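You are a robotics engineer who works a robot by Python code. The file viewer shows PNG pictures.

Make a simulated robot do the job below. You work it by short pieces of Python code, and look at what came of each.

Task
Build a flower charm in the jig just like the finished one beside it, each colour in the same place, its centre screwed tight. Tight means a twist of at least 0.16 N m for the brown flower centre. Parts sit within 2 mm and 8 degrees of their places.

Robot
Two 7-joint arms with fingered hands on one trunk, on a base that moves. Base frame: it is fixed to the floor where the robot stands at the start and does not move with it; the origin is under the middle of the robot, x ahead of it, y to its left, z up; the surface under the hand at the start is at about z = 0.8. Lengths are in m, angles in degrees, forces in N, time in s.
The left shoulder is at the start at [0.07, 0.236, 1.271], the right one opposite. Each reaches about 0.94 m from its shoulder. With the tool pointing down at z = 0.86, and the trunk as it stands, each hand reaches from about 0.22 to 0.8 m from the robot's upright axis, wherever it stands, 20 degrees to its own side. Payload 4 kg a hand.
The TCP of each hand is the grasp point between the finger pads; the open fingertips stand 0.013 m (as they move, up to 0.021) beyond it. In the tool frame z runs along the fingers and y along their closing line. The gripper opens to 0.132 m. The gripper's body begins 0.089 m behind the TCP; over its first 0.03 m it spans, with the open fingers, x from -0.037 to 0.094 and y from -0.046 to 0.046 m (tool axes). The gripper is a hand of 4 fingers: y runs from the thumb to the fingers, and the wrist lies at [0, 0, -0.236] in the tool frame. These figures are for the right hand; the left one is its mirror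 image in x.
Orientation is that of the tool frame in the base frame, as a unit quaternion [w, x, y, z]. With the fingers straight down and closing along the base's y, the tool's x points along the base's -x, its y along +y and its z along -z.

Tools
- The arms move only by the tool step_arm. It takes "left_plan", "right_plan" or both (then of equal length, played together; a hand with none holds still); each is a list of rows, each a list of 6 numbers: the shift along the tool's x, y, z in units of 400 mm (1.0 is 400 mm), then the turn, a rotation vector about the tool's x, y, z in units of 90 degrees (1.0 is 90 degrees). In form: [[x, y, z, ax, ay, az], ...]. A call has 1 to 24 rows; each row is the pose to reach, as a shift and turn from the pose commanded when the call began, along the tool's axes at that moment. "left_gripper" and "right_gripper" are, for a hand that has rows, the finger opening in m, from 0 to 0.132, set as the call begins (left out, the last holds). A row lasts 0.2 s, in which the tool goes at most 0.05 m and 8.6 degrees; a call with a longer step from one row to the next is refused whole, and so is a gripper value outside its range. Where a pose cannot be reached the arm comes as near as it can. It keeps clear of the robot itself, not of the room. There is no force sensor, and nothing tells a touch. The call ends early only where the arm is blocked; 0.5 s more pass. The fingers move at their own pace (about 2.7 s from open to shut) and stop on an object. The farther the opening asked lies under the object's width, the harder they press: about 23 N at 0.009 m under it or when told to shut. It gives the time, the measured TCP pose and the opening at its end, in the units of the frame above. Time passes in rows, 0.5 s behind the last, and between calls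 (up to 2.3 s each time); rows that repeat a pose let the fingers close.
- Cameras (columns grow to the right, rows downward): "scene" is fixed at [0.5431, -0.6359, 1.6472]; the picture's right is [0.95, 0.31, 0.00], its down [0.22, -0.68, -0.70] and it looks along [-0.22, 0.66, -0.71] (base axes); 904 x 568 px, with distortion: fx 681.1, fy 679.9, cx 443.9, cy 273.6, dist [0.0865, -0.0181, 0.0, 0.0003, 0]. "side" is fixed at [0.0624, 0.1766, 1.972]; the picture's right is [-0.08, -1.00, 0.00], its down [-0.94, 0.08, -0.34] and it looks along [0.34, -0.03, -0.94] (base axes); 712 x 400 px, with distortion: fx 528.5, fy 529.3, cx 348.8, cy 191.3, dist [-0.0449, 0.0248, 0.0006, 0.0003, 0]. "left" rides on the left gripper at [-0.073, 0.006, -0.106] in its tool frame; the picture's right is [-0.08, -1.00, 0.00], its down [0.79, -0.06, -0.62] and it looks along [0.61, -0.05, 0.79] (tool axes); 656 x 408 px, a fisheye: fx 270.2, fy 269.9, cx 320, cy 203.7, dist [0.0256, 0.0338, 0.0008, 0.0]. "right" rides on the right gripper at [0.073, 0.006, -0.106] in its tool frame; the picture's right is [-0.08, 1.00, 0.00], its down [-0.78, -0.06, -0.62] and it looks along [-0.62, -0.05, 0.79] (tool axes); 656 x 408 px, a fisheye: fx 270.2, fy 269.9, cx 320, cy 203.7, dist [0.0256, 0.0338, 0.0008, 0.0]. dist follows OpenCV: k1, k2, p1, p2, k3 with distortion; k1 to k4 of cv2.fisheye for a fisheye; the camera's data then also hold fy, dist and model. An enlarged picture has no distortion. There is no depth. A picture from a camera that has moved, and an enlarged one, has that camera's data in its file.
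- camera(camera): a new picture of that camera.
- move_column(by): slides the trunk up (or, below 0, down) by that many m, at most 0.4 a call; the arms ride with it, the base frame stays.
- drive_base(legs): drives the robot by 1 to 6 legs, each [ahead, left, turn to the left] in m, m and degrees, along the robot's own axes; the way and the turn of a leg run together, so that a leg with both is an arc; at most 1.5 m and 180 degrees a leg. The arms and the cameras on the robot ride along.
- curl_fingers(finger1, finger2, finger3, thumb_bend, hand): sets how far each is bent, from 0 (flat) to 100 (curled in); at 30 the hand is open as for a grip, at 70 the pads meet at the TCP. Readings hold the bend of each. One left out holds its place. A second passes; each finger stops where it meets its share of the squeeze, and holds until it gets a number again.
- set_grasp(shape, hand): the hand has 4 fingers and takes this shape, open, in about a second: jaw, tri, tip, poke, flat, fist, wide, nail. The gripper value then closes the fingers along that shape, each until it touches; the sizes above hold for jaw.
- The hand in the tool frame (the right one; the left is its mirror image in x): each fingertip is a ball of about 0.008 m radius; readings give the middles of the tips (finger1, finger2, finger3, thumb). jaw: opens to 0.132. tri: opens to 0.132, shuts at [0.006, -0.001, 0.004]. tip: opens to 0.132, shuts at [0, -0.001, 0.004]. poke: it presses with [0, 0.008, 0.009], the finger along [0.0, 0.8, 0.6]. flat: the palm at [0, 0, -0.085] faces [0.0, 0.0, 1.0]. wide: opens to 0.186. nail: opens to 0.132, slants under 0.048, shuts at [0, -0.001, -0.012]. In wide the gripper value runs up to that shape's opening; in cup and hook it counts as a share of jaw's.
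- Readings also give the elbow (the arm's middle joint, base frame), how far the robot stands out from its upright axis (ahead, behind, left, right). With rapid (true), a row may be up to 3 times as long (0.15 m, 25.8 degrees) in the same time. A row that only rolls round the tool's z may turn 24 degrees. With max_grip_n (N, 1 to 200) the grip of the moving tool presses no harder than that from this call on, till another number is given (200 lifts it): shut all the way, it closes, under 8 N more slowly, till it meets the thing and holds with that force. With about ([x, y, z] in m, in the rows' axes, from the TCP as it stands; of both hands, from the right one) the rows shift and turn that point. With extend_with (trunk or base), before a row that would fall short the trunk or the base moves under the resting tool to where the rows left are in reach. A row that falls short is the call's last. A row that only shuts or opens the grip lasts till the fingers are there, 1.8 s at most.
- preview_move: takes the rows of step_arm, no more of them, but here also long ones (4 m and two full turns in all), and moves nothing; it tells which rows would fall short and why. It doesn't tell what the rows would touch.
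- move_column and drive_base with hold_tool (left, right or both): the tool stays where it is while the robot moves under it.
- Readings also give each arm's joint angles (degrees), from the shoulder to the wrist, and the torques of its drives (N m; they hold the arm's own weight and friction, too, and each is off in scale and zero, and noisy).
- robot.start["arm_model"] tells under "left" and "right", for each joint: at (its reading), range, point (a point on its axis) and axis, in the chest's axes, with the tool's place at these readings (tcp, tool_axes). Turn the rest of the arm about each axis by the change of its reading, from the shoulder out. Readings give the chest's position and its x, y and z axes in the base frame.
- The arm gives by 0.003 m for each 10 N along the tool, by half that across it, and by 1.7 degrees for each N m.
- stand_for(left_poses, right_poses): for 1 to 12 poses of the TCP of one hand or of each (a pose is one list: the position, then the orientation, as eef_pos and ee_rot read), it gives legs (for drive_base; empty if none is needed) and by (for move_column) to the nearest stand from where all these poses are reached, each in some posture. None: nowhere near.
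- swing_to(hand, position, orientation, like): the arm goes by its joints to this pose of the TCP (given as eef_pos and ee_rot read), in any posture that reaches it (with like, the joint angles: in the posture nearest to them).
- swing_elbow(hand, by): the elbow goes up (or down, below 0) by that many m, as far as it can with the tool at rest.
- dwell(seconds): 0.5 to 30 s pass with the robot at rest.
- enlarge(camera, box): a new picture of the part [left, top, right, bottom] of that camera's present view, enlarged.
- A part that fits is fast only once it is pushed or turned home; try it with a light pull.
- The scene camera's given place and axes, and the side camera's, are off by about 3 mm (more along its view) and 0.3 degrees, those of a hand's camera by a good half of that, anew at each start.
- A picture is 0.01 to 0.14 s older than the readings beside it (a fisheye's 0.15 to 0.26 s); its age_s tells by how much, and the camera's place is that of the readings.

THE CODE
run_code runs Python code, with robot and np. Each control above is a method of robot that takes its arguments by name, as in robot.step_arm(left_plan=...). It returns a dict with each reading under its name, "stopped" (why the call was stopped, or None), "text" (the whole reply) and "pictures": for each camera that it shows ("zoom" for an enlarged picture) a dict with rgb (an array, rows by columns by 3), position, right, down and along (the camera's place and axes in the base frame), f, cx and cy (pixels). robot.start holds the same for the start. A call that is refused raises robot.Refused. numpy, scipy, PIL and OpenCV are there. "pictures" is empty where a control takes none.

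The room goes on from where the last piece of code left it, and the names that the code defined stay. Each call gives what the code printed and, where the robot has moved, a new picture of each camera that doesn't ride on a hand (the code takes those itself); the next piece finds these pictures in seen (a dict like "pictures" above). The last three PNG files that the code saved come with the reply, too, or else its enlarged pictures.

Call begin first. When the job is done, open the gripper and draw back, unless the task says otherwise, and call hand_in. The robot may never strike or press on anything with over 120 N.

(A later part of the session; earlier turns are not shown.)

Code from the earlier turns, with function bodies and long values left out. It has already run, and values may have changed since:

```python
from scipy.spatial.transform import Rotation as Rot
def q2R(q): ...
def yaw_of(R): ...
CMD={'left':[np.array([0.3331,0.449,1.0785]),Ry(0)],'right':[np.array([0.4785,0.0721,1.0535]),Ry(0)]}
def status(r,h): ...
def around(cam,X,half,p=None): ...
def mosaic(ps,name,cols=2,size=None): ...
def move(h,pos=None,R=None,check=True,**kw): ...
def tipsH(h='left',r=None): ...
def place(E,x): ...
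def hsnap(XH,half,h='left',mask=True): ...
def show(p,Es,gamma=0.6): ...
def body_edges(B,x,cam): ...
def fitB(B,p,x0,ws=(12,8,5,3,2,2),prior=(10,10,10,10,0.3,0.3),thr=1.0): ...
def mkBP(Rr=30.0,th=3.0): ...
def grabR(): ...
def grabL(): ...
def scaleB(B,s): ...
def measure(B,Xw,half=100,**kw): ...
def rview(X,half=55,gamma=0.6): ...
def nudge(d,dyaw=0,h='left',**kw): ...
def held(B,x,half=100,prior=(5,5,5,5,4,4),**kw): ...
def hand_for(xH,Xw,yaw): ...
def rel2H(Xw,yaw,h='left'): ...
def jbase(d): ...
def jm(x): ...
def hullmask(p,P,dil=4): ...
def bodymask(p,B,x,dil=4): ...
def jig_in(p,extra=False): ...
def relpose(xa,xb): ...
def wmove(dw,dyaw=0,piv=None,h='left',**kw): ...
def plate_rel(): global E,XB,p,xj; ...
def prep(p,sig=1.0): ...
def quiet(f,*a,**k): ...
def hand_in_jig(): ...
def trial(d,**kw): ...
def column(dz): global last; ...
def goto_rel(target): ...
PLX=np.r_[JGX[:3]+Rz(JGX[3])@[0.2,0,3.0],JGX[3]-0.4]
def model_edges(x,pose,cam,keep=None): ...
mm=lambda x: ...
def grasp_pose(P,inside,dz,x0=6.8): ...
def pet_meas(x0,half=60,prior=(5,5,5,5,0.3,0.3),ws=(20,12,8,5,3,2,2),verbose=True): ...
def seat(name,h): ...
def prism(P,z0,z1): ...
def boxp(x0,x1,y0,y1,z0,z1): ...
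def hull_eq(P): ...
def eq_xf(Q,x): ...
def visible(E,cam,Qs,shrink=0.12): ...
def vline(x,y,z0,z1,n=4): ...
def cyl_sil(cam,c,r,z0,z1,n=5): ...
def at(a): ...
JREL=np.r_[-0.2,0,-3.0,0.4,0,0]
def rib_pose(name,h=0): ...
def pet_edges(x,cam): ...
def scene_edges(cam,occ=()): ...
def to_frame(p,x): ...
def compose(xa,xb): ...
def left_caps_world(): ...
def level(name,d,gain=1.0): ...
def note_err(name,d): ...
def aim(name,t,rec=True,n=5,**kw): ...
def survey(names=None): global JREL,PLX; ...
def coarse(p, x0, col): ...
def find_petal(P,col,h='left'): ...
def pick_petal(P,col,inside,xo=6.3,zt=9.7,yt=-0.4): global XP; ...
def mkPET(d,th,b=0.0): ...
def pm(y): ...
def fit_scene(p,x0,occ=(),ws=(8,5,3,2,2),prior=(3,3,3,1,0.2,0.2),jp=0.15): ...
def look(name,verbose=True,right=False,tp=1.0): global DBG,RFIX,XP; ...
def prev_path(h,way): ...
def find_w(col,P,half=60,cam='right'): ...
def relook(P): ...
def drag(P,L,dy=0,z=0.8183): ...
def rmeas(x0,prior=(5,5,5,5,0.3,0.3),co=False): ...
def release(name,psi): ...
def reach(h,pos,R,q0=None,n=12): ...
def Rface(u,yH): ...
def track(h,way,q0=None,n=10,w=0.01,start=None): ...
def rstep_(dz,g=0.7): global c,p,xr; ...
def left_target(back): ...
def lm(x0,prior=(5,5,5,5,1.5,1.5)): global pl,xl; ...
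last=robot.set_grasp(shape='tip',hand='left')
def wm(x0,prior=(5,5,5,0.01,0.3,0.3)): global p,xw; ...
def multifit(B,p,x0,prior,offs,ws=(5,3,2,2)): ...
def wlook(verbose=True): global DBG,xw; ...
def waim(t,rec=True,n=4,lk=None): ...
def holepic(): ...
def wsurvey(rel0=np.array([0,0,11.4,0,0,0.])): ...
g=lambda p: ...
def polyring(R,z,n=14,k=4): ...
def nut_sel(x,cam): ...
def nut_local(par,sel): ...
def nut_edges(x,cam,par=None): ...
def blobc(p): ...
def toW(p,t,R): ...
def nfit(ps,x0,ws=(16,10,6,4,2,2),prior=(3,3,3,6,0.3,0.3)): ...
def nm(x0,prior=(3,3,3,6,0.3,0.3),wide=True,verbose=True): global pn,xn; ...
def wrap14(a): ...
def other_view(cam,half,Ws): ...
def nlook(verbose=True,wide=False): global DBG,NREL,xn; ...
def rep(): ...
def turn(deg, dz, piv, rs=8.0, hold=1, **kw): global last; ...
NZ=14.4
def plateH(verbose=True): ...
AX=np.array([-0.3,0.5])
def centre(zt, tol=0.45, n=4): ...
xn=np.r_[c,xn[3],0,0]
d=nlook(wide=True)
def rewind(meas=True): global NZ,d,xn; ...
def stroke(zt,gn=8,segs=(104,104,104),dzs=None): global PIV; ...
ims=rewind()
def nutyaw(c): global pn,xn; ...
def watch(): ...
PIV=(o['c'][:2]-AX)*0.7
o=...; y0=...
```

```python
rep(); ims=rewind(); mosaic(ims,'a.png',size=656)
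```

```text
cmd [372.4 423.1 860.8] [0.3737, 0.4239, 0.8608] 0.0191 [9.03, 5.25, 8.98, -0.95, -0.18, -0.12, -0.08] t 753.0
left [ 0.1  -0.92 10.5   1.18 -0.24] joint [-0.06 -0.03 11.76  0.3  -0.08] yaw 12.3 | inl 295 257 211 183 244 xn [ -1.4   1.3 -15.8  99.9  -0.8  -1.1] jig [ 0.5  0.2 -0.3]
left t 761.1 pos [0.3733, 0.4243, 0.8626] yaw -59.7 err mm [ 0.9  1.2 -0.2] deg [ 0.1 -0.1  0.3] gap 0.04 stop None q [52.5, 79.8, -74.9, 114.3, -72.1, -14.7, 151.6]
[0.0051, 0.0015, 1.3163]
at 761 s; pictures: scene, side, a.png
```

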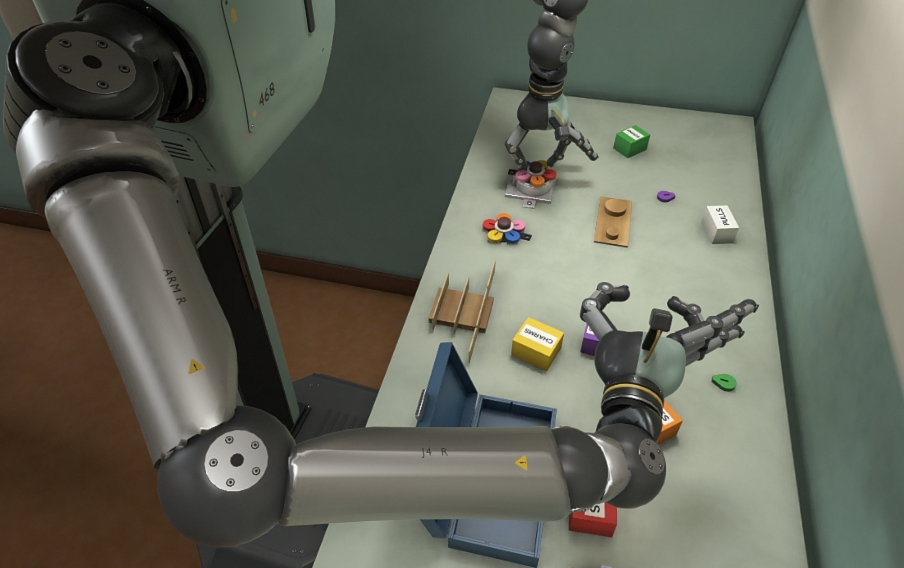

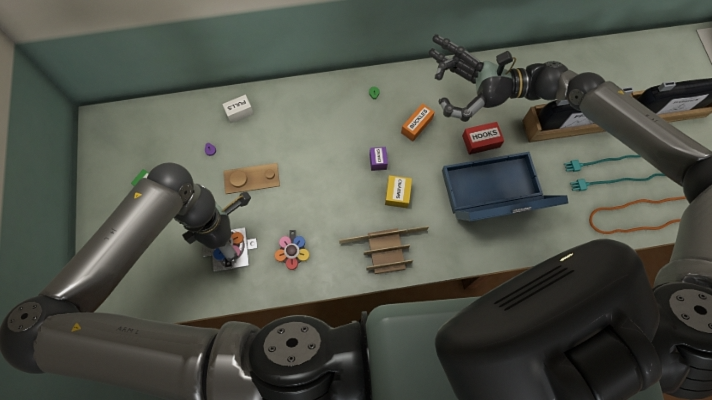

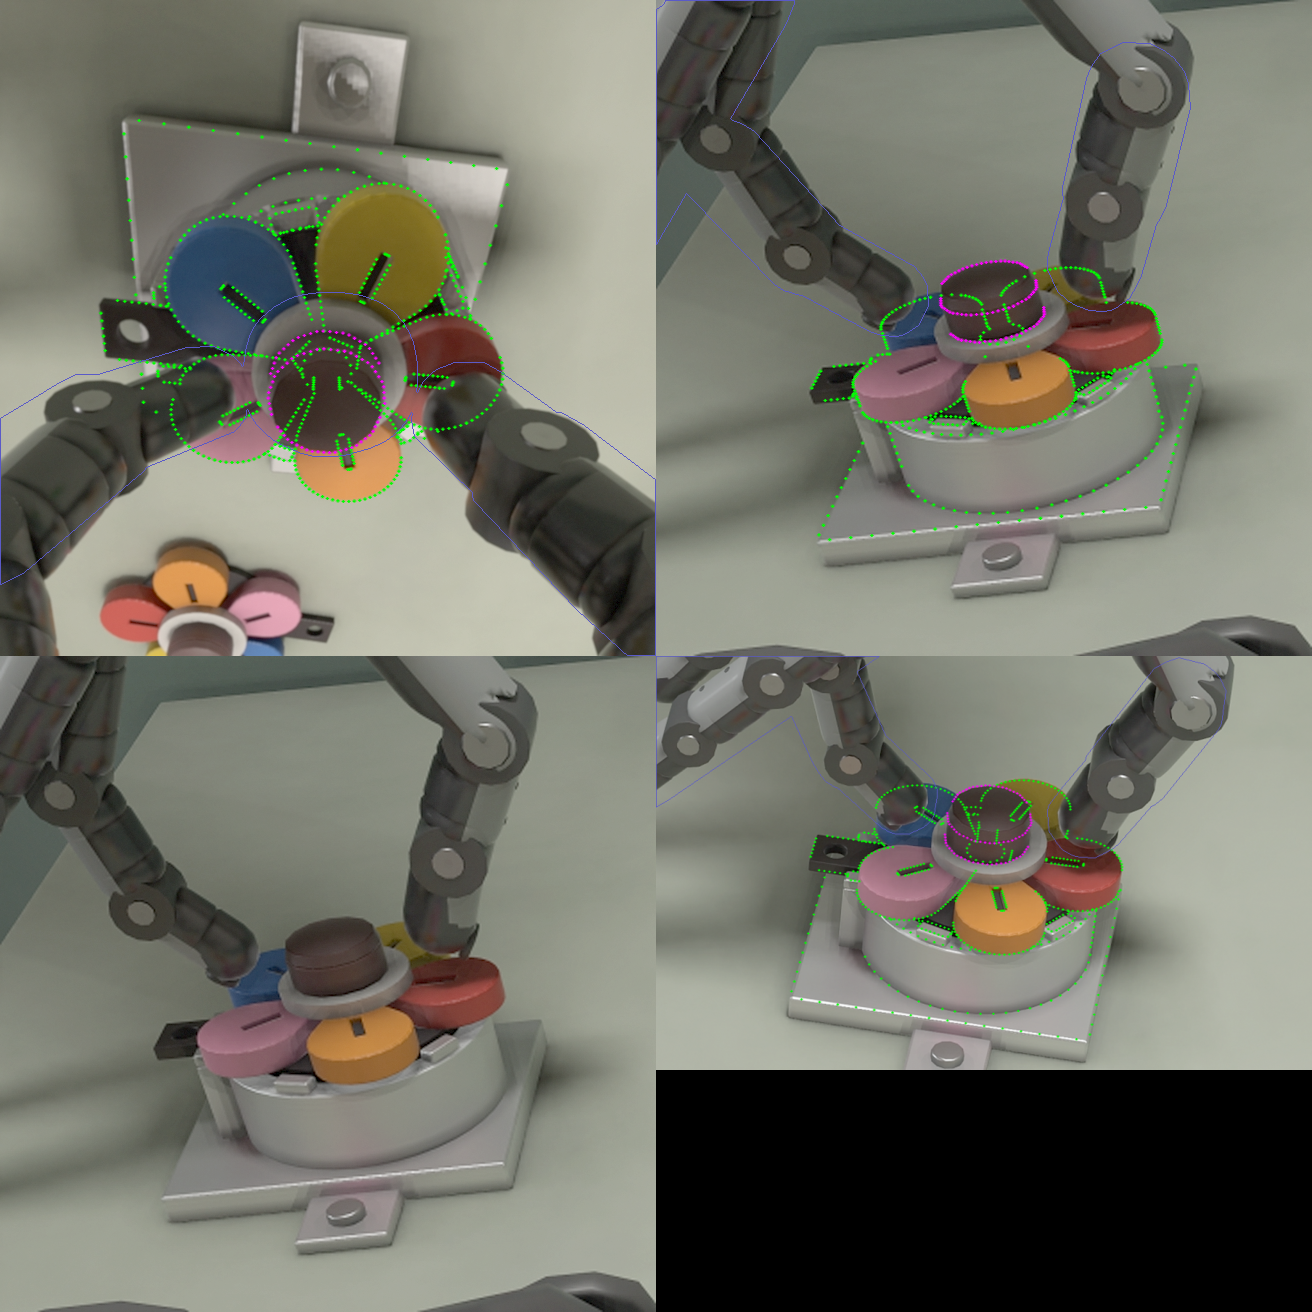

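```python
def tq(n=8):
    global last
    v=[]
    for i in range(n):
        r=robot.dwell(seconds=0.5) if False else robot.camera(camera='side')
        v.append(r.get('left_joint torques',[np.nan]*7)[6])
    return v
print(tq(6))
turn(-8,0,[0,0]); a=[last['left_joint torques'][6]]
for k in range(3): last=robot.dwell(seconds=0.5); a.append(last['left_joint torques'][6])
print('after ccw',a)
turn(4,0,[0,0]); turn(4,0,[0,0]); a=[last['left_joint torques'][6]]
for k in range(5): last=robot.dwell(seconds=0.5); a.append(last['left_joint torques'][6])
print('after cw',a); status(last,'left')
```

```text
[nan, nan, nan, nan, nan, nan]
after ccw [-0.03, -0.01, 0.0, 0.01]
after cw [-0.04, 0.02, 0.01, -0.02, -0.01, 0.0]
left t 767.2 pos [0.3736, 0.4239, 0.8624] yaw -60.0 err mm [ 1.2  0.8 -0.4] deg [-0.2 -0.1 -0. ] gap 0.04 stop None q [51.9, 79.8, -74.3, 114.3, -72.0, -14.7, 151.3]
at 767 s; pictures: scene, side
```

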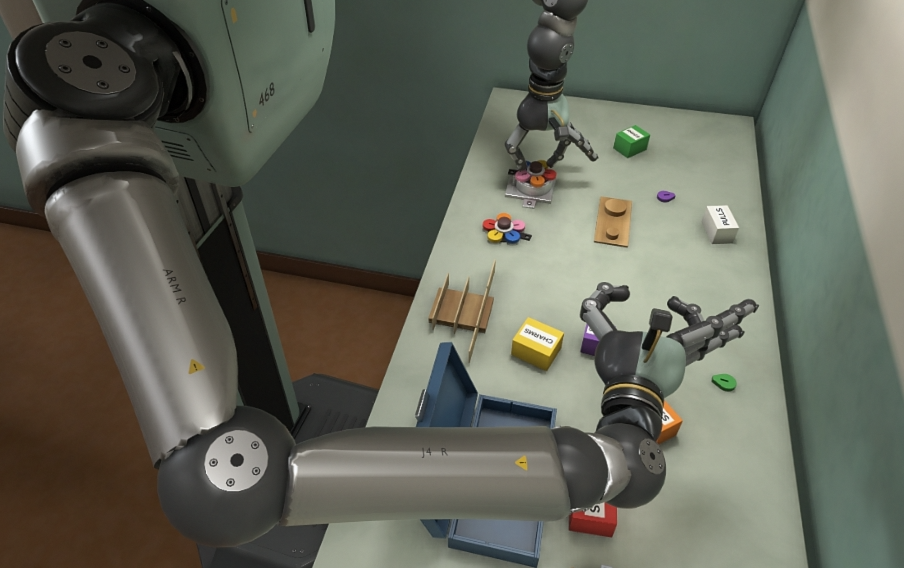

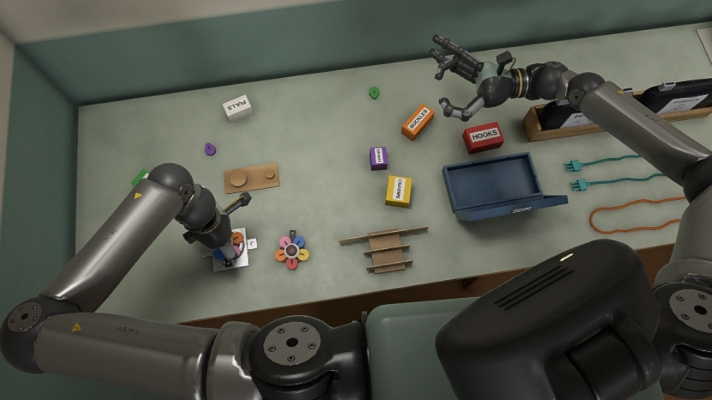

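```python
NZ=11.7
c,xs,pw,Es=plateH(); x,info=nutyaw(c); dy=wrap14(x[3]-90); print('nut yaw',x[3],dy)
if abs(dy)>2: turn(-dy,0,[0,0]); 
xn[3]=90
c,xs=centre(24.9,tol=0.6,n=4)
move('left',grip=0.0,max_grip_n=12,hold=8,verbose=False); o=watch(); y0=o['x'][3]; print(tipsH().tolist())
PIV=(o['c'][:2]-AX)*0.7; tot=0
for k in range(14):
    turn(10,-10/360*1.0,PIV); o=watch(); tot+=10
    if abs(o['x'][3]-y0)>5 or o['tq']<-0.12: break
    y0=o['x'][3]
print(tot)
mosaic([show(o['pw'],[o['Es']]),show(pn,[nut_edges(xn,pn['position'])])],'a.png',size=656)
```

```text
psi -60 nut bottom in H [ -0.32  -0.25 -14.76] tilt [ 0.06 -0.02] jig [0.08 0.63 0.16] 266 351
nut yaw 101.78292223483527 11.782922234835269
psi -48 nut bottom in H [ -0.71  -0.6  -15.17] tilt [ 0.01 -0.02] jig [-0.04  0.59  0.41] 269 362
psi -48 nut bottom in H [  0.38   0.87 -13.26] tilt [ 0.01 -0.01] jig [-0.05  0.59  0.43] 274 359
psi -48 nut bottom in H [ -0.26   1.13 -13.42] tilt [-0.   -0.02] jig [-0.05  0.62  0.4 ] 268 359
psi -48 nut bottom in H [ -0.41   1.12 -13.42] tilt [-0.   -0.03] jig [-0.06  0.6   0.44] 269 357
   cmd [372.5 423.1 860.5] [0.3725, 0.4245, 0.8593] 0.04 [9.26, 7.88, 10.12, -0.59, 0.01, 0.0, -0.05] t 770.7
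psi -48 nut H [  0.7   0.5 -12.9  89.3] 55/57 nut-plate yaw 11.6 plate z -24.5 tilt [-0. -0.] jig [0.2 0.3 0.5] gap 0.0215 tq [9.37, 7.48, 10.18, -0.5, 0.21, -0.19, 0.0] yawerr -0.20 z 0.8596
[[22.8, 78.39999999999999, -4.4], [0.7, 17.1, -4.1000000000000005], [-23.599999999999998, 79.5, -2.7], [-0.2, -19.400000000000002, -3.3]]
psi -58 nut H [  0.5   0.5 -13.1  91.6] 57/60 nut-plate yaw 4.9 plate z -24.5 tilt [ 0. -0.] jig [0.1 0.2 0.6] gap 0.0221 tq [8.65, 7.44, 9.57, -0.34, 0.13, -0.05, -0.05] yawerr 0.32 z 0.8597
psi -68 nut H [  0.9   0.1 -12.9  91.3] 55/57 nut-plate yaw 20.3 plate z -24.3 tilt [ 0. -0.] jig [ 0.1 -0.   0.7] gap 0.0211 tq [9.08, 6.65, 9.26, -0.25, 0.2, 0.07, 0.0] yawerr 0.23 z 0.8597
psi -78 nut H [  1.3   0.2 -13.6  91.7] 53/57 nut-plate yaw 10.6 plate z -24.9 tilt [ 0. -0.] jig [ 0.1 -0.   0.7] gap 0.0213 tq [9.45, 7.87, 9.79, -0.69, -0.08, -0.11, 0.04] yawerr 0.24 z 0.8589
psi -88 nut H [  1.5   0.2 -13.4  92.8] 50/56 nut-plate yaw 1.6 plate z -24.7 tilt [ 0. -0.] jig [ 0.3 -0.   0.8] gap 0.0212 tq [9.27, 7.59, 9.25, -0.44, -0.15, -0.12, 0.04] yawerr 0.16 z 0.8586
psi -98 nut H [  1.6   0.1 -13.8  92.7] 54/57 nut-plate yaw 17.7 plate z -25.2 tilt [-0.   0.1] jig [ 0.4 -0.   0.9] gap 0.0206 tq [9.93, 6.83, 10.32, -0.02, 0.26, 0.07, 0.03] yawerr 0.51 z 0.86
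psi -108 nut H [  1.6   0.1 -13.7  92. ] 48/56 nut-plate yaw 8.4 plate z -25.3 tilt [-0.1 -0. ] jig [0.2 0.  0.8] gap 0.0209 tq [9.7, 6.08, 10.23, 0.05, 0.13, 0.07, -0.06] yawerr 0.15 z 0.8602
psi -118 nut H [  1.6   0.1 -13.9  93. ] 47/57 nut-plate yaw 25.4 plate z -25.1 tilt [-0.  0.] jig [0.3 0.  0.7] gap 0.0209 tq [9.57, 6.95, 9.82, -0.25, -0.04, 0.04, -0.05] yawerr 0.48 z 0.8599
psi -128 nut H [  1.6  -0.  -13.9  91.8] 48/58 nut-plate yaw 12.1 plate z -25.1 tilt [-0.1 -0.1] jig [ 0.5 -0.   0.8] gap 0.0213 tq [9.35, 6.19, 9.43, -0.68, -0.04, -0.04, 0.02] yawerr 0.17 z 0.8594
psi -138 nut H [  1.9   0.1 -13.7  94.2] 50/56 nut-plate yaw 6.5 plate z -25.0 tilt [-0.1 -0.1] jig [ 0.3 -0.   0.7] gap 0.0213 tq [9.36, 6.63, 9.06, -0.77, -0.15, -0.12, -0.08] yawerr 0.31 z 0.8601
psi -148 nut H [  1.8   0.3 -13.7  93.7] 46/56 nut-plate yaw 20.2 plate z -24.9 tilt [-0.1 -0.1] jig [ 0.3 -0.   0.9] gap 0.0213 tq [9.07, 6.6, 9.05, -0.78, -0.2, 0.01, -0.09] yawerr 0.16 z 0.8601
psi -158 nut H [  2.2   0.3 -13.5  94.8] 53/56 nut-plate yaw 13.1 plate z -24.7 tilt [-0.2 -0.1] jig [ 0.4 -0.   0.6] gap 0.0214 tq [8.45, 6.89, 9.08, -0.8, -0.21, -0.05, -0.09] yawerr 0.12 z 0.86
psi -168 nut H [  1.8   0.3 -14.3  96.2] 50/57 nut-plate yaw 2.4 plate z -25.5 tilt [-0.1 -0.1] jig [-0.3  0.2  0.6] gap 0.0214 tq [8.86, 6.57, 8.93, -0.43, -0.46, 0.08, -0.04] yawerr 0.28 z 0.8599
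psi -178 nut H [  2.    0.3 -14.3  98.5] 53/56 nut-plate yaw 22.4 plate z -25.5 tilt [-0.1 -0.1] jig [-0.2 -0.3  1.2] gap 0.0215 tq [8.93, 6.95, 8.74, -1.11, -0.44, -0.17, -0.15] yawerr 0.05 z 0.8602
130
at 785 s; pictures: scene, side, a.png
```

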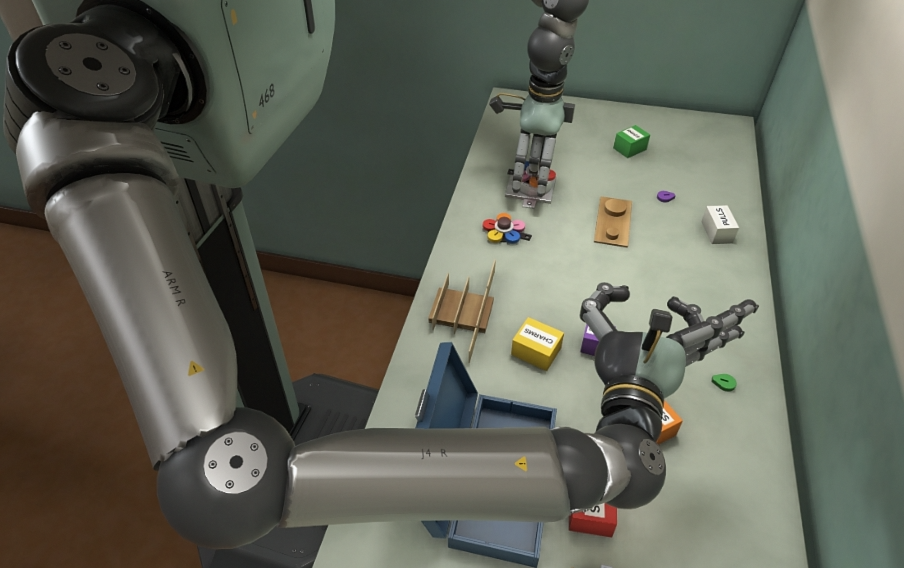

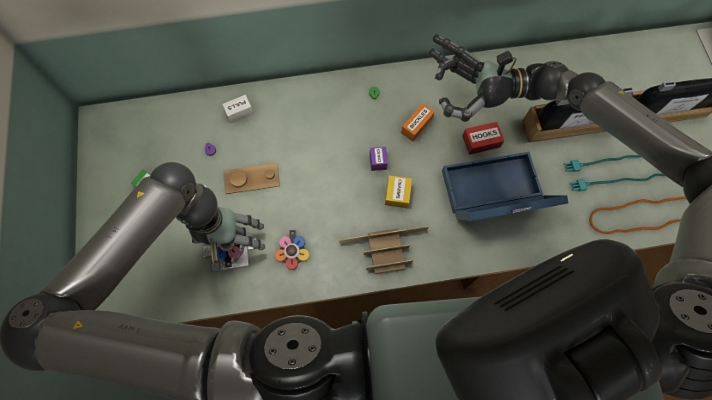

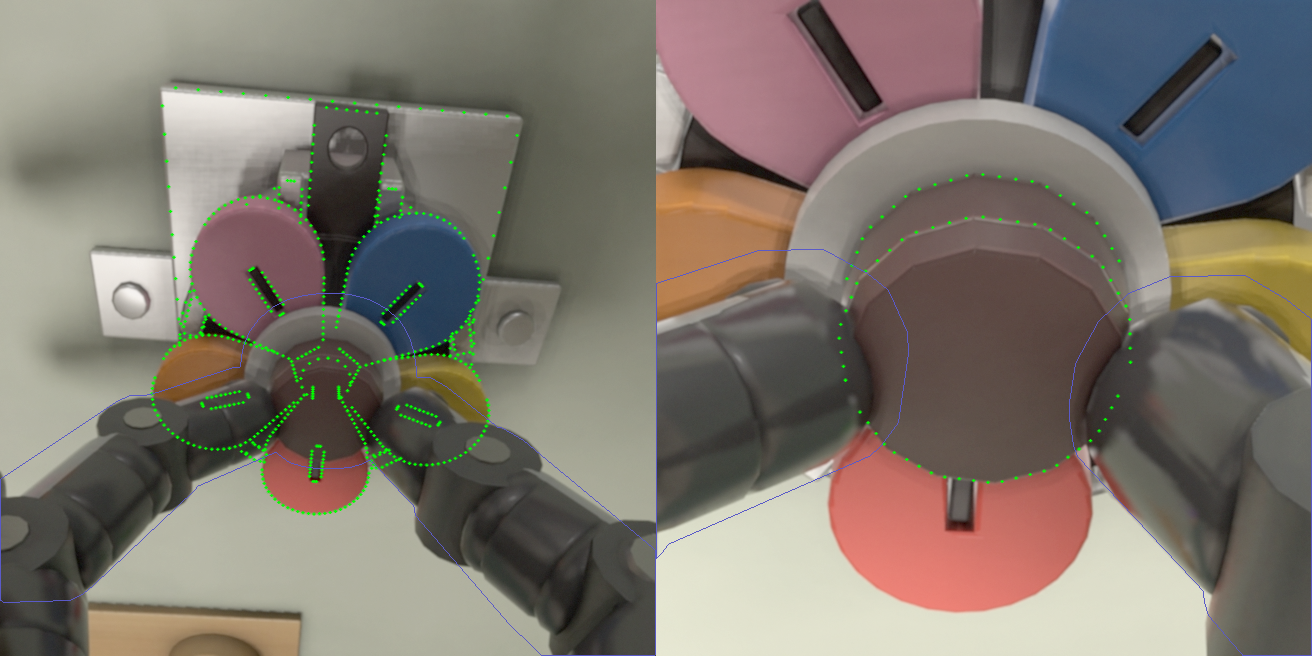

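```python
def tqavg(n=5):
    global last
    a=[last['left_joint torques'][6]]
    for k in range(n): last=robot.dwell(seconds=0.5); a.append(last['left_joint torques'][6])
    print('   torque',a,'mean %.3f'%np.mean(a)); return np.mean(a)
tqavg(3)
move('left',grip=0.036,hold=5,verbose=False); wmove([0,0,0.8],hold=1)
NZ=11.4
c,xs,pw,Es=plateH(); x,info=nutyaw(c); dy=wrap14(x[3]-86); print('nut yaw',x[3],dy)
turn(-dy-25.714*3,0,[0,0],rs=15); xn[3]=86
AX=np.array([-0.6,0.5])
c,xs=centre(24.8,tol=0.5,n=5)
move('left',grip=0.0,max_grip_n=18,hold=8,verbose=False); o=watch(); y0=o['x'][3]; print(np.round(tipsH(),1).tolist())
PIV=(o['c'][:2]-AX)*0.7; tot=0
for k in range(3):
    turn(6,-6/360*1.0,PIV); o=watch(); tot+=6; m=tqavg(2)
    if m<-0.2: break
mosaic([show(o['pw'],[o['Es']]),show(pn,[nut_edges(xn,pn['position'])]),g(around('right',PLX[:3]*1e-3,30))],'a.png',size=656)
```

```text
torque [-0.15, -0.09, -0.13, -0.13] mean -0.125
psi -178 nut bottom in H [  2.61   0.89 -13.82] tilt [-0.03 -0.11] jig [-0.58  0.34  0.32] 264 370
nut yaw 100.00096134428794 -11.713324369997771
psi -113 nut bottom in H [  1.2   -2.61 -13.73] tilt [-0.01  0.09] jig [-0.52  0.35  0.68] 261 383
psi -113 nut bottom in H [  0.09   1.33 -13.94] tilt [-0.01  0.05] jig [-0.55  0.39  0.59] 260 386
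psi -113 nut bottom in H [ -0.55   0.59 -12.77] tilt [-0.03  0.08] jig [-0.52  0.37  0.67] 255 370
psi -113 nut bottom in H [ -0.79   0.38 -13.68] tilt [-0.01  0.05] jig [-0.56  0.4   0.62] 261 381
   cmd [370.5 421.6 860.7] [0.3707, 0.4217, 0.8606] 0.0365 [9.84, 6.09, 9.8, -0.36, -0.05, -0.03, 0.0] t 793.0
psi -113 nut H [ -1.7  -0.1 -14.9  85.7] 47/53 nut-plate yaw 21.0 plate z -25.8 tilt [-0.   0.1] jig [-0.7  0.5  0.5] gap 0.0206 tq [9.12, 6.33, 9.18, -0.65, -0.06, -0.16, -0.03] yawerr 0.04 z 0.861
[[22.6, 88.3, -0.6], [0.4, 16.0, -4.2], [-22.6, 86.7, 0.4], [-0.7, -18.7, -2.8]]
psi -119 nut H [ -2.1  -0.  -14.9  89.9] 45/53 nut-plate yaw 20.5 plate z -25.8 tilt [-0.   0.1] jig [-0.6  0.4  0.7] gap 0.0205 tq [8.61, 6.99, 9.32, -1.39, -0.37, -0.36, -0.13] yawerr 0.38 z 0.8612
   torque [-0.13, -0.08, -0.07] mean -0.093
psi -125 nut H [ -2.3   0.2 -15.   93.7] 48/54 nut-plate yaw 19.8 plate z -25.9 tilt [-0.1  0.1] jig [-0.5  0.4  0.4] gap 0.0203 tq [8.62, 7.0, 9.41, -0.98, -0.11, -0.25, -0.14] yawerr 0.48 z 0.8613
   torque [-0.14, -0.09, -0.1] mean -0.110
psi -131 nut H [ -1.6   0.3 -15.7  99.3] 44/51 nut-plate yaw 17.2 plate z -26.8 tilt [-0.1  0. ] jig [-0.6  0.4  0.7] gap 0.0197 tq [8.89, 6.45, 8.97, -1.2, -0.38, -0.2, -0.13] yawerr 0.33 z 0.8625
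   torque [-0.13, -0.11, -0.1] mean -0.113
at 800 s; pictures: scene, side, a.png
```

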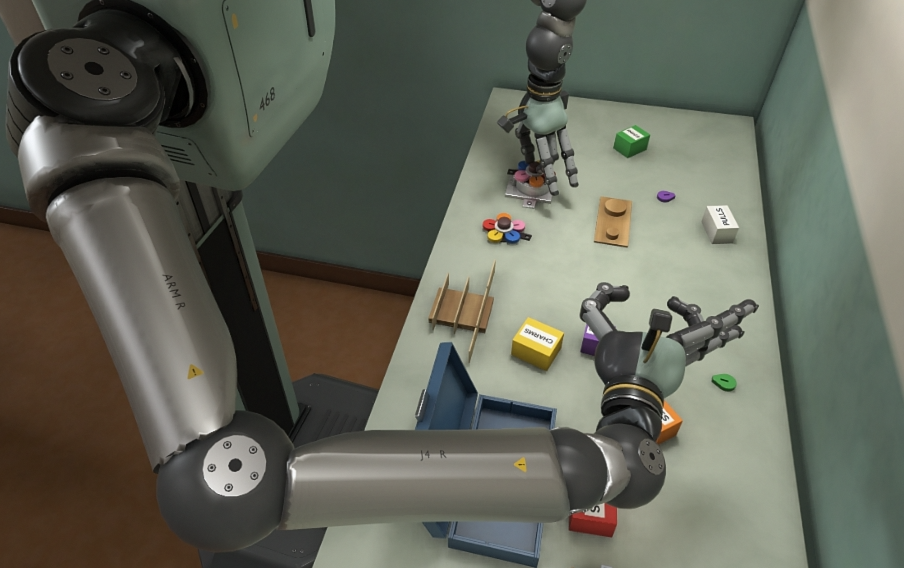

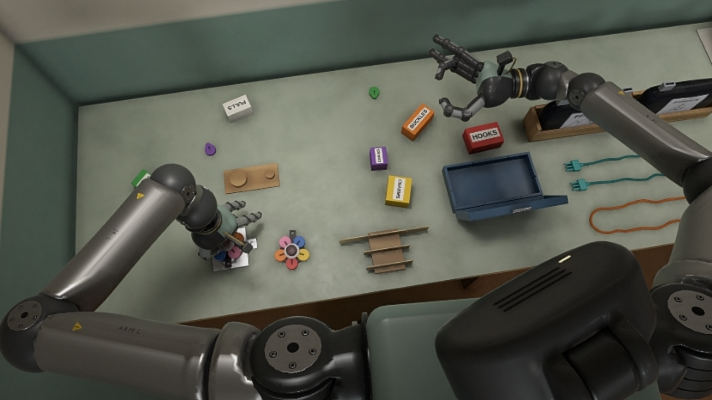

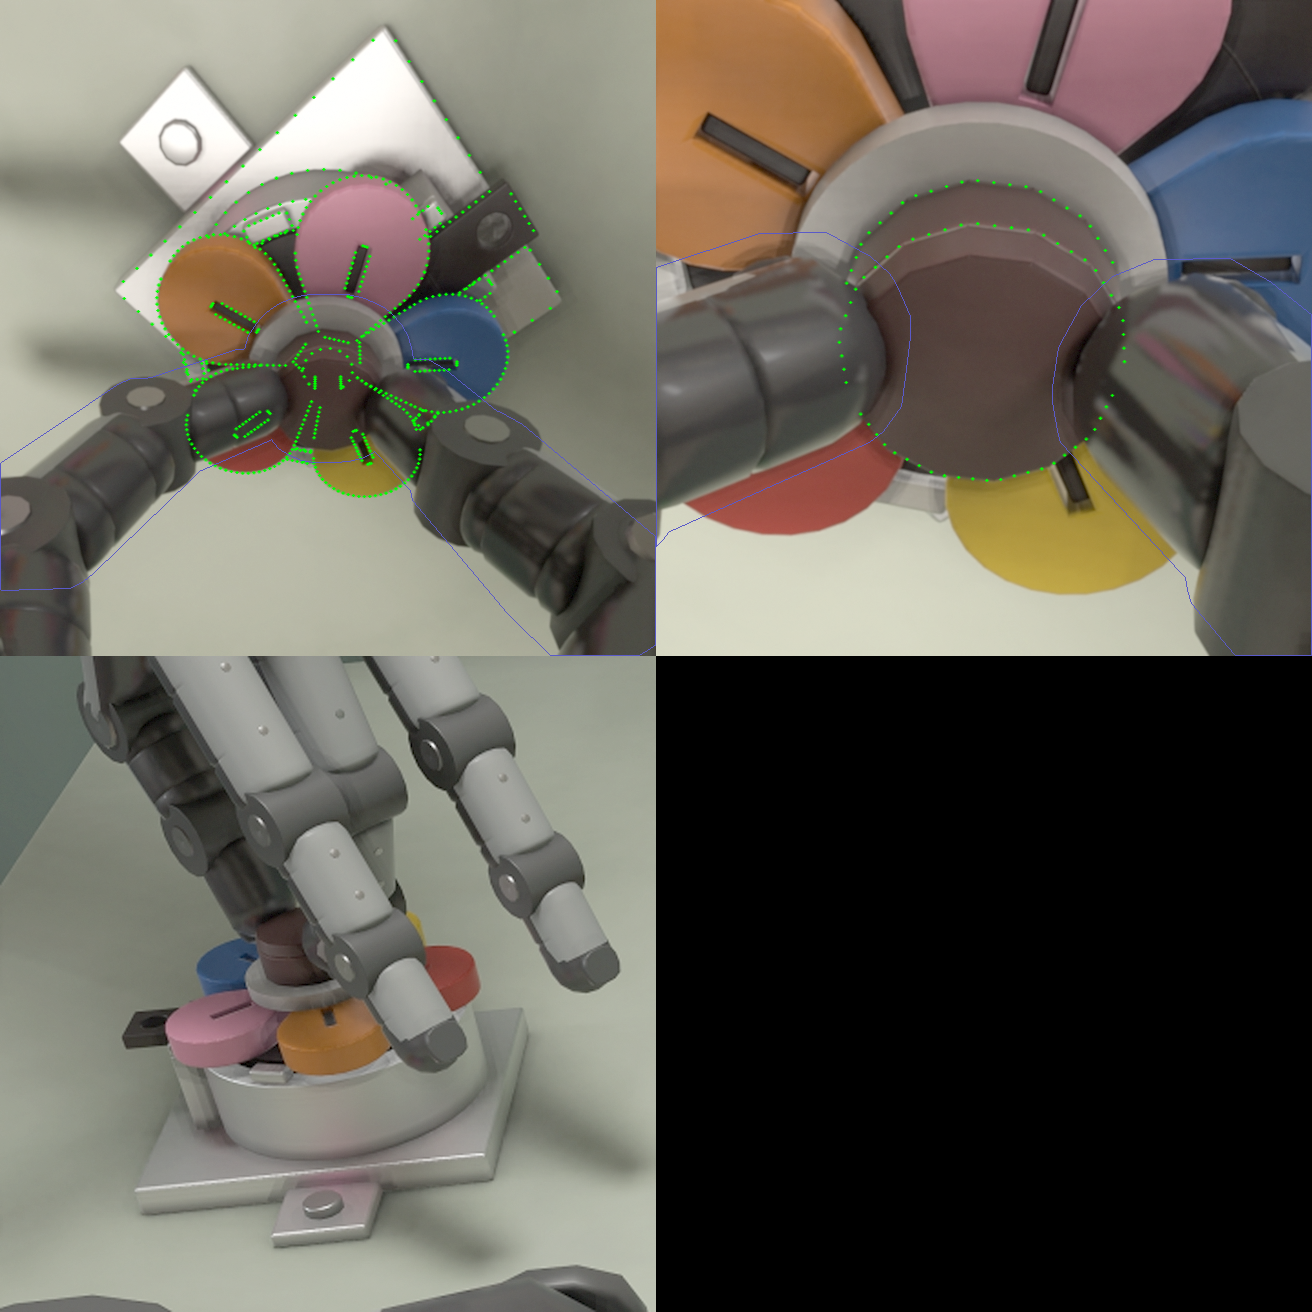

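```python
move('left',grip=0.033,hold=5,verbose=False)
c,xs,pw,Es=plateH(); x,info=nutyaw(c); dy=wrap14(x[3]-84); print('nut yaw',x[3],dy,'nut-plate',(x[3]-xs[3])%(360/14))
turn(-dy-25.714*1,0,[0,0],rs=15); xn[3]=84
AX=np.array([-0.1,0.5])
c,xs=centre(23.8,tol=0.5,n=5)
move('left',grip=0.0,max_grip_n=25,hold=10,verbose=False); o=watch(); print(np.round(tipsH(),1).tolist(),last['left_bend']); print(last['text'][:1500])
mosaic([show(o['pw'],[o['Es']]),show(pn,[nut_edges(xn,pn['position'])]),g(around('right',PLX[:3]*1e-3,30))],'a.png',size=656)
```

```text
psi -131 nut bottom in H [ -0.84   0.87 -14.19] tilt [-0.08  0.07] jig [-0.55  0.32  0.78] 264 332
nut yaw 100.32029561695911 -9.3939900973266 nut-plate 17.915000487331277
psi -114 nut bottom in H [ -0.62   0.47 -14.09] tilt [0.03 0.06] jig [-0.47  0.3   0.87] 252 361
psi -114 nut bottom in H [ -0.27   0.8  -12.04] tilt [0.01 0.07] jig [-0.53  0.35  0.77] 252 358
   cmd [370.5 422.1 858.9] [0.3707, 0.422, 0.8583] 0.0332 [9.68, 6.64, 9.94, -0.25, -0.04, -0.01, -0.05] t 804.2
psi -114 nut H [ -0.6  -0.1 -16.4  83.4] 42/42 nut-plate yaw 17.4 plate z -27.3 tilt [0.  0.1] jig [-0.7  0.3  0.9] gap 0.0157 tq [7.5, 5.75, 7.34, -0.92, 0.27, -0.06, -0.06] yawerr 0.39 z 0.8634
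[[23.0, 84.9, -1.7], [-0.0, 12.7, -5.1], [-22.5, 83.6, -0.9], [-0.1, -11.5, -1.1]] [21.0, 67.0, 21.0, 66.0]
time_s: 807.3
left_eef_pos: [0.3731, 0.4222, 0.8634]
left_ee_rot: [-0.001, 0.839, 0.544, 0.004]
left_finger_gap: 0.0157
left_shape: tip
left_bend: [21.0, 67.0, 21.0, 66.0]
left_fingertips: [[-0.023, 0.0849, 0.0017], [0.0, 0.0127, 0.0051], [0.0225, 0.0836, 0.0009], [0.0001, -0.0115, 0.0011]]
left_joint angles: [57.7, 80.2, -80.0, 115.4, -72.0, -14.4, 98.3]
left_joint torques: [7.5, 5.75, 7.34, -0.92, 0.27, -0.06, -0.06]
left_elbow: [0.1476, 0.5716, 1.2643]
right_eef_pos: [0.5968, -0.0434, 1.0524]
right_ee_rot: [-0.498, 0.499, 0.502, 0.5]
right_finger_gap: 0.0411
right_shape: nail
right_bend: [2.0, 62.0, 2.0, 42.0]
right_fingertips: [[0.023, 0.1023, -0.0113], [0.0004, 0.0293, -0.0105], [-0.0226, 0.1007, -0.0099], [-0.0001, -0.0308, -0.0129]]
right_joint angles: [58.5, 43.8, -78.3, 78.3, -15.1, 55.0, 143.8]
right_joint torques: [16.17, 2.89, 15.19, 0.33, 0.98, 0.63, 0.19]
right_elbow: [0.306, -0.4527, 1.1758]
left joints allow a turn about the tool's z of: [270.0, -70.0]
trunk travel left (down, up): [-0.792, 0.148]
robot x, y, heading: [-0.0016, 0.0023, 0.2]
stands out: [0.71, 0.288, 0.644, 0.529]
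chest position: [0.0028, -0.0004, 1.3107]
chest axes: [[1.0, 0.0, -0.0024], [0.0, 1.0, 0.0], [0.0024, 0.0, 1.0]]
at 807 s; pictures: scene, side, a.png
```

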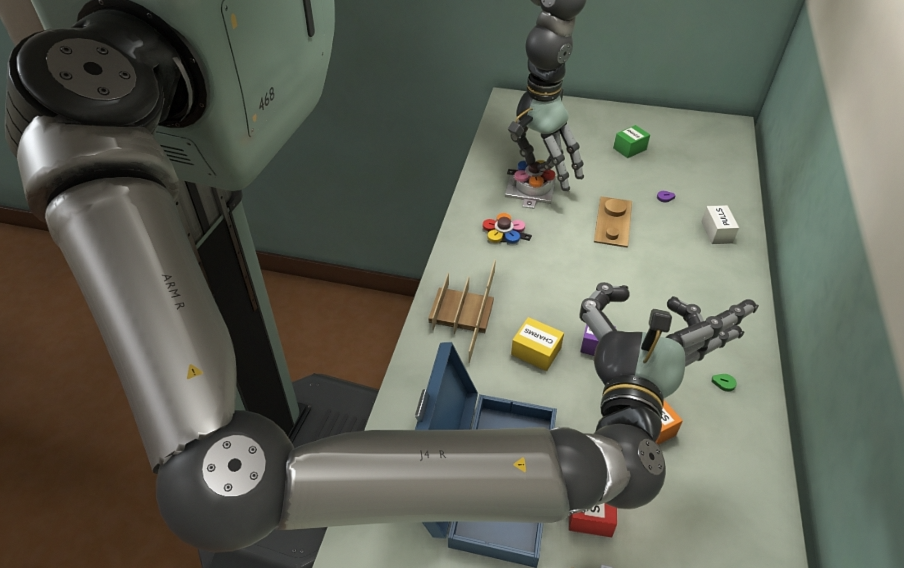

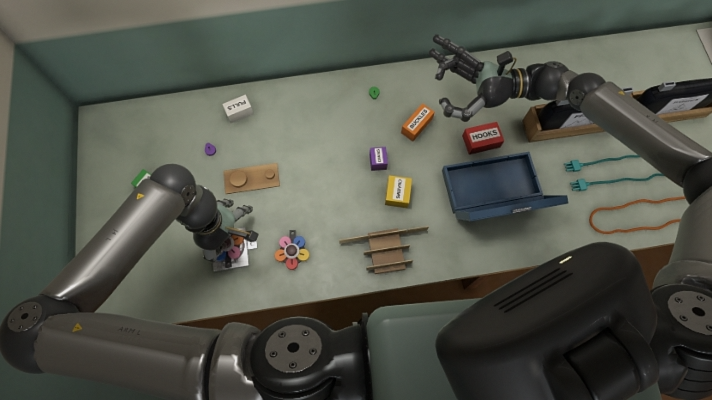

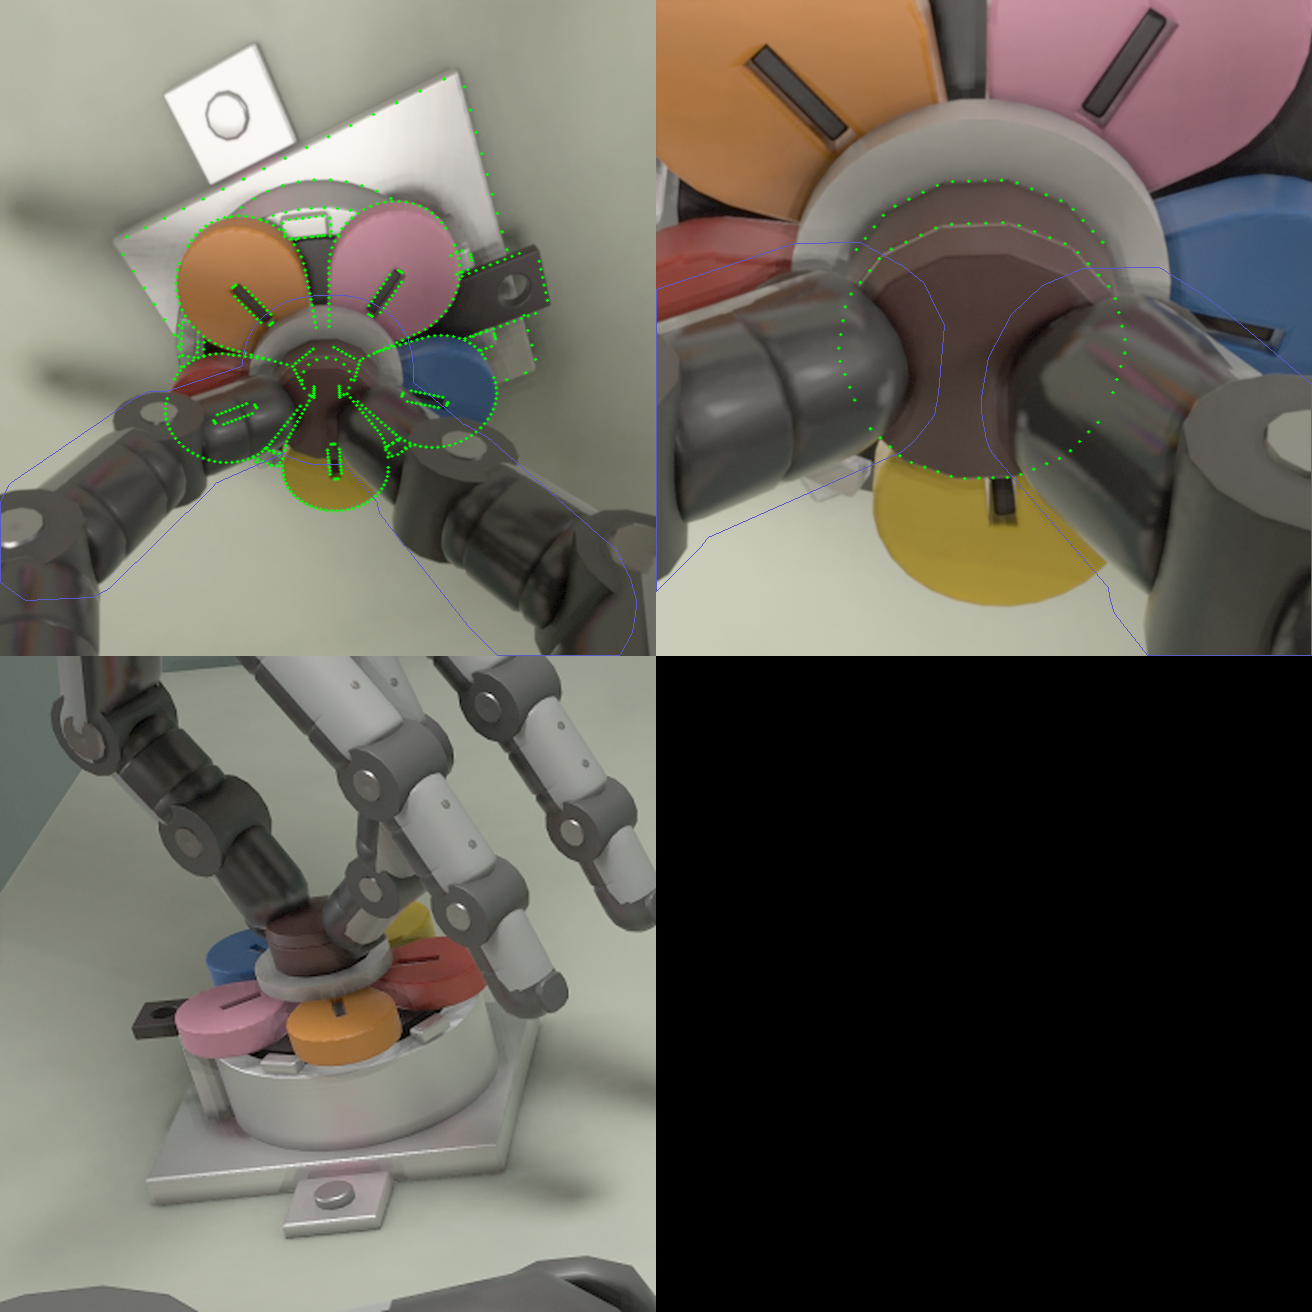

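```python
wmove([0,0,3.5],hold=1)
move('left',grip=0.033,hold=6,verbose=False)
c,xs=centre(24.0,tol=0.5,n=5)
move('left',grip=0.0,max_grip_n=7,hold=7,verbose=False); o=watch(); print(np.round(tipsH()[[1,3]],1).tolist(),last['left_bend'])
wmove([0,0,-4.0],step=0.001,hold=1); o=watch(); print(np.round(tipsH()[[1,3]],1).tolist(),last['left_bend'])
move('left',grip=0.0,max_grip_n=12,hold=3,verbose=False); o=watch(); print(np.round(tipsH()[[1,3]],1).tolist(),last['left_bend'])
mosaic([show(o['pw'],[o['Es']]),show(pn,[nut_edges(xn,pn['position'])]),g(around('right',PLX[:3]*1e-3,30))],'a.png',size=656)
```

```text
psi -114 nut bottom in H [ -0.18   0.39 -15.99] tilt [0.04 0.09] jig [-0.94  0.4   0.76] 265 371
psi -114 nut bottom in H [  0.1    0.54 -12.78] tilt [0.02 0.11] jig [-0.89  0.32  0.87] 255 366
   cmd [370.5 422.2 859. ] [0.3708, 0.4226, 0.8597] 0.0334 [9.55, 6.91, 9.99, -0.05, 0.0, -0.03, 0.01] t 811.1
psi -114 nut H [ -0.2   0.3 -14.   83.8] 47/48 nut-plate yaw 17.9 plate z -25.0 tilt [0.  0.1] jig [-0.9  0.4  0.7] gap 0.0187 tq [8.81, 6.38, 9.16, -0.43, -0.12, 0.12, -0.02] yawerr 0.39 z 0.8604
[[0.7, 15.1, -3.8], [-0.0, -15.5, -4.1]] [21.0, 66.0, 20.0, 65.0]
psi -114 nut H [ -6.9   1.3 -12.4  81.4] 37/41 nut-plate yaw 14.5 plate z -23.7 tilt [ 0.  -0.1] jig [ 0.4  0.9 -0.1] gap 0.0187 tq [6.74, 6.91, 6.6, -3.95, 0.01, -1.51, -0.08] yawerr 0.39 z 0.8584
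[[0.7, 15.1, -3.8], [0.5, -14.6, -1.7]] [22.0, 66.0, 21.0, 65.0]
psi -114 nut H [ -9.7   0.7 -10.9  94.1] 22/26 nut-plate yaw 25.3 plate z -23.3 tilt [ 0.  -0.1] jig [ 0.4  0.9 -1.5] gap 0.0161 tq [9.43, 10.62, 9.13, -5.18, -1.13, -2.03, 0.13] yawerr -0.03 z 0.8592
[[0.4, 11.2, -2.6], [-0.0, -11.4, -1.2]] [26.0, 69.0, 27.0, 66.0]
at 819 s; pictures: scene, side, a.png
```

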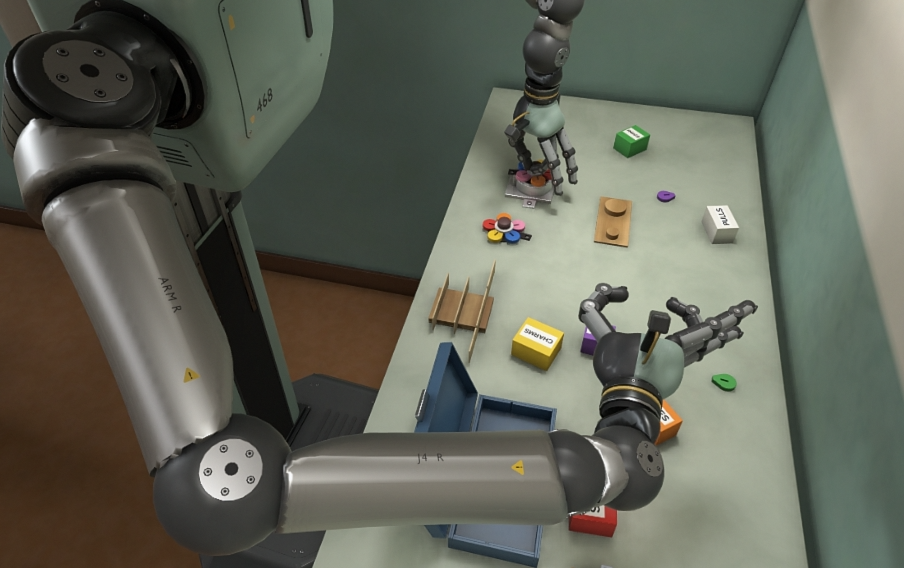

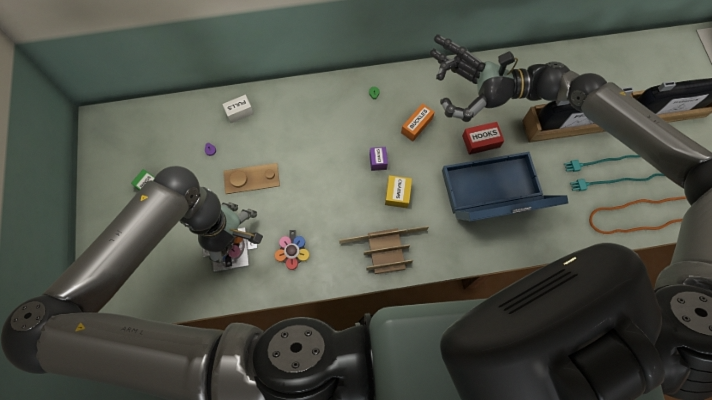

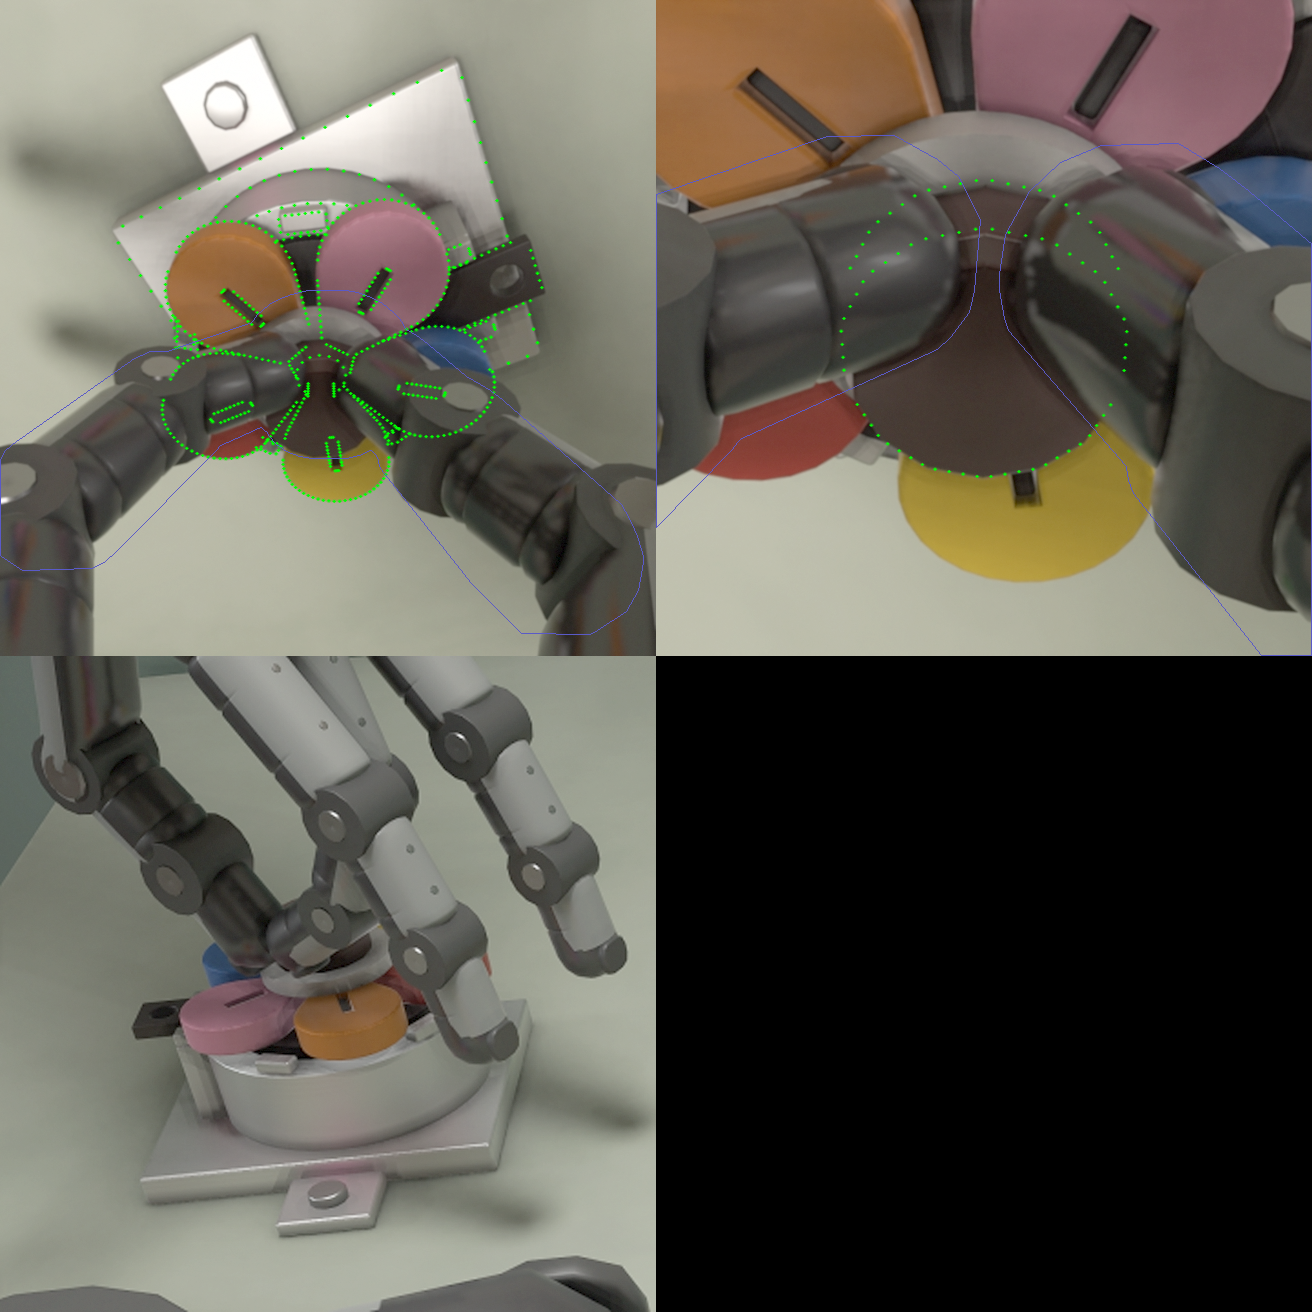

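```python
wmove([0,0,6.0],step=0.002,hold=5,grip=0.034); rep()
wmove([0,0,14.0],step=0.004,hold=2,grip=0.06); rep()
turn(-(280-yaw_of(CMD['left'][1])%360),0,[0,0],rs=15)
c,xs,pw,Es=plateH(); xn=np.r_[c-[0.4,0,0.8],90,0,0]; nutyaw(c); d=nlook(wide=True); print('nut-plate yaw',NREL[3]%(360/14))
mosaic(DBG['ims'],'a.png',size=656)
```

```text
cmd [370.5 422.2 861. ] [0.3712, 0.4223, 0.8598] 0.0337 [9.25, 6.55, 9.91, -0.42, -0.02, -0.02, 0.01] t 821.1
   cmd [370.5 422.2 875. ] [0.3703, 0.4222, 0.8762] 0.0586 [9.66, 6.08, 10.15, -0.47, -0.09, 0.0, 0.04] t 822.4
psi -80 nut bottom in H [ -0.83   3.06 -28.5 ] tilt [0.01 0.06] jig [ 0.3   0.73 -1.45] 380 457
left [-0.06  0.27 11.12 -0.08  0.18] joint [-0.03  0.12 11.39 -0.28  0.35] yaw -167.7 | inl 371 270 212 197 238 xn [ -1.1   3.  -28.8 102.1  -0.2  -0.1] jig [ 0.3  0.7 -1.4]
nut-plate yaw 12.333295448718253
at 823 s; pictures: scene, side, a.png
```

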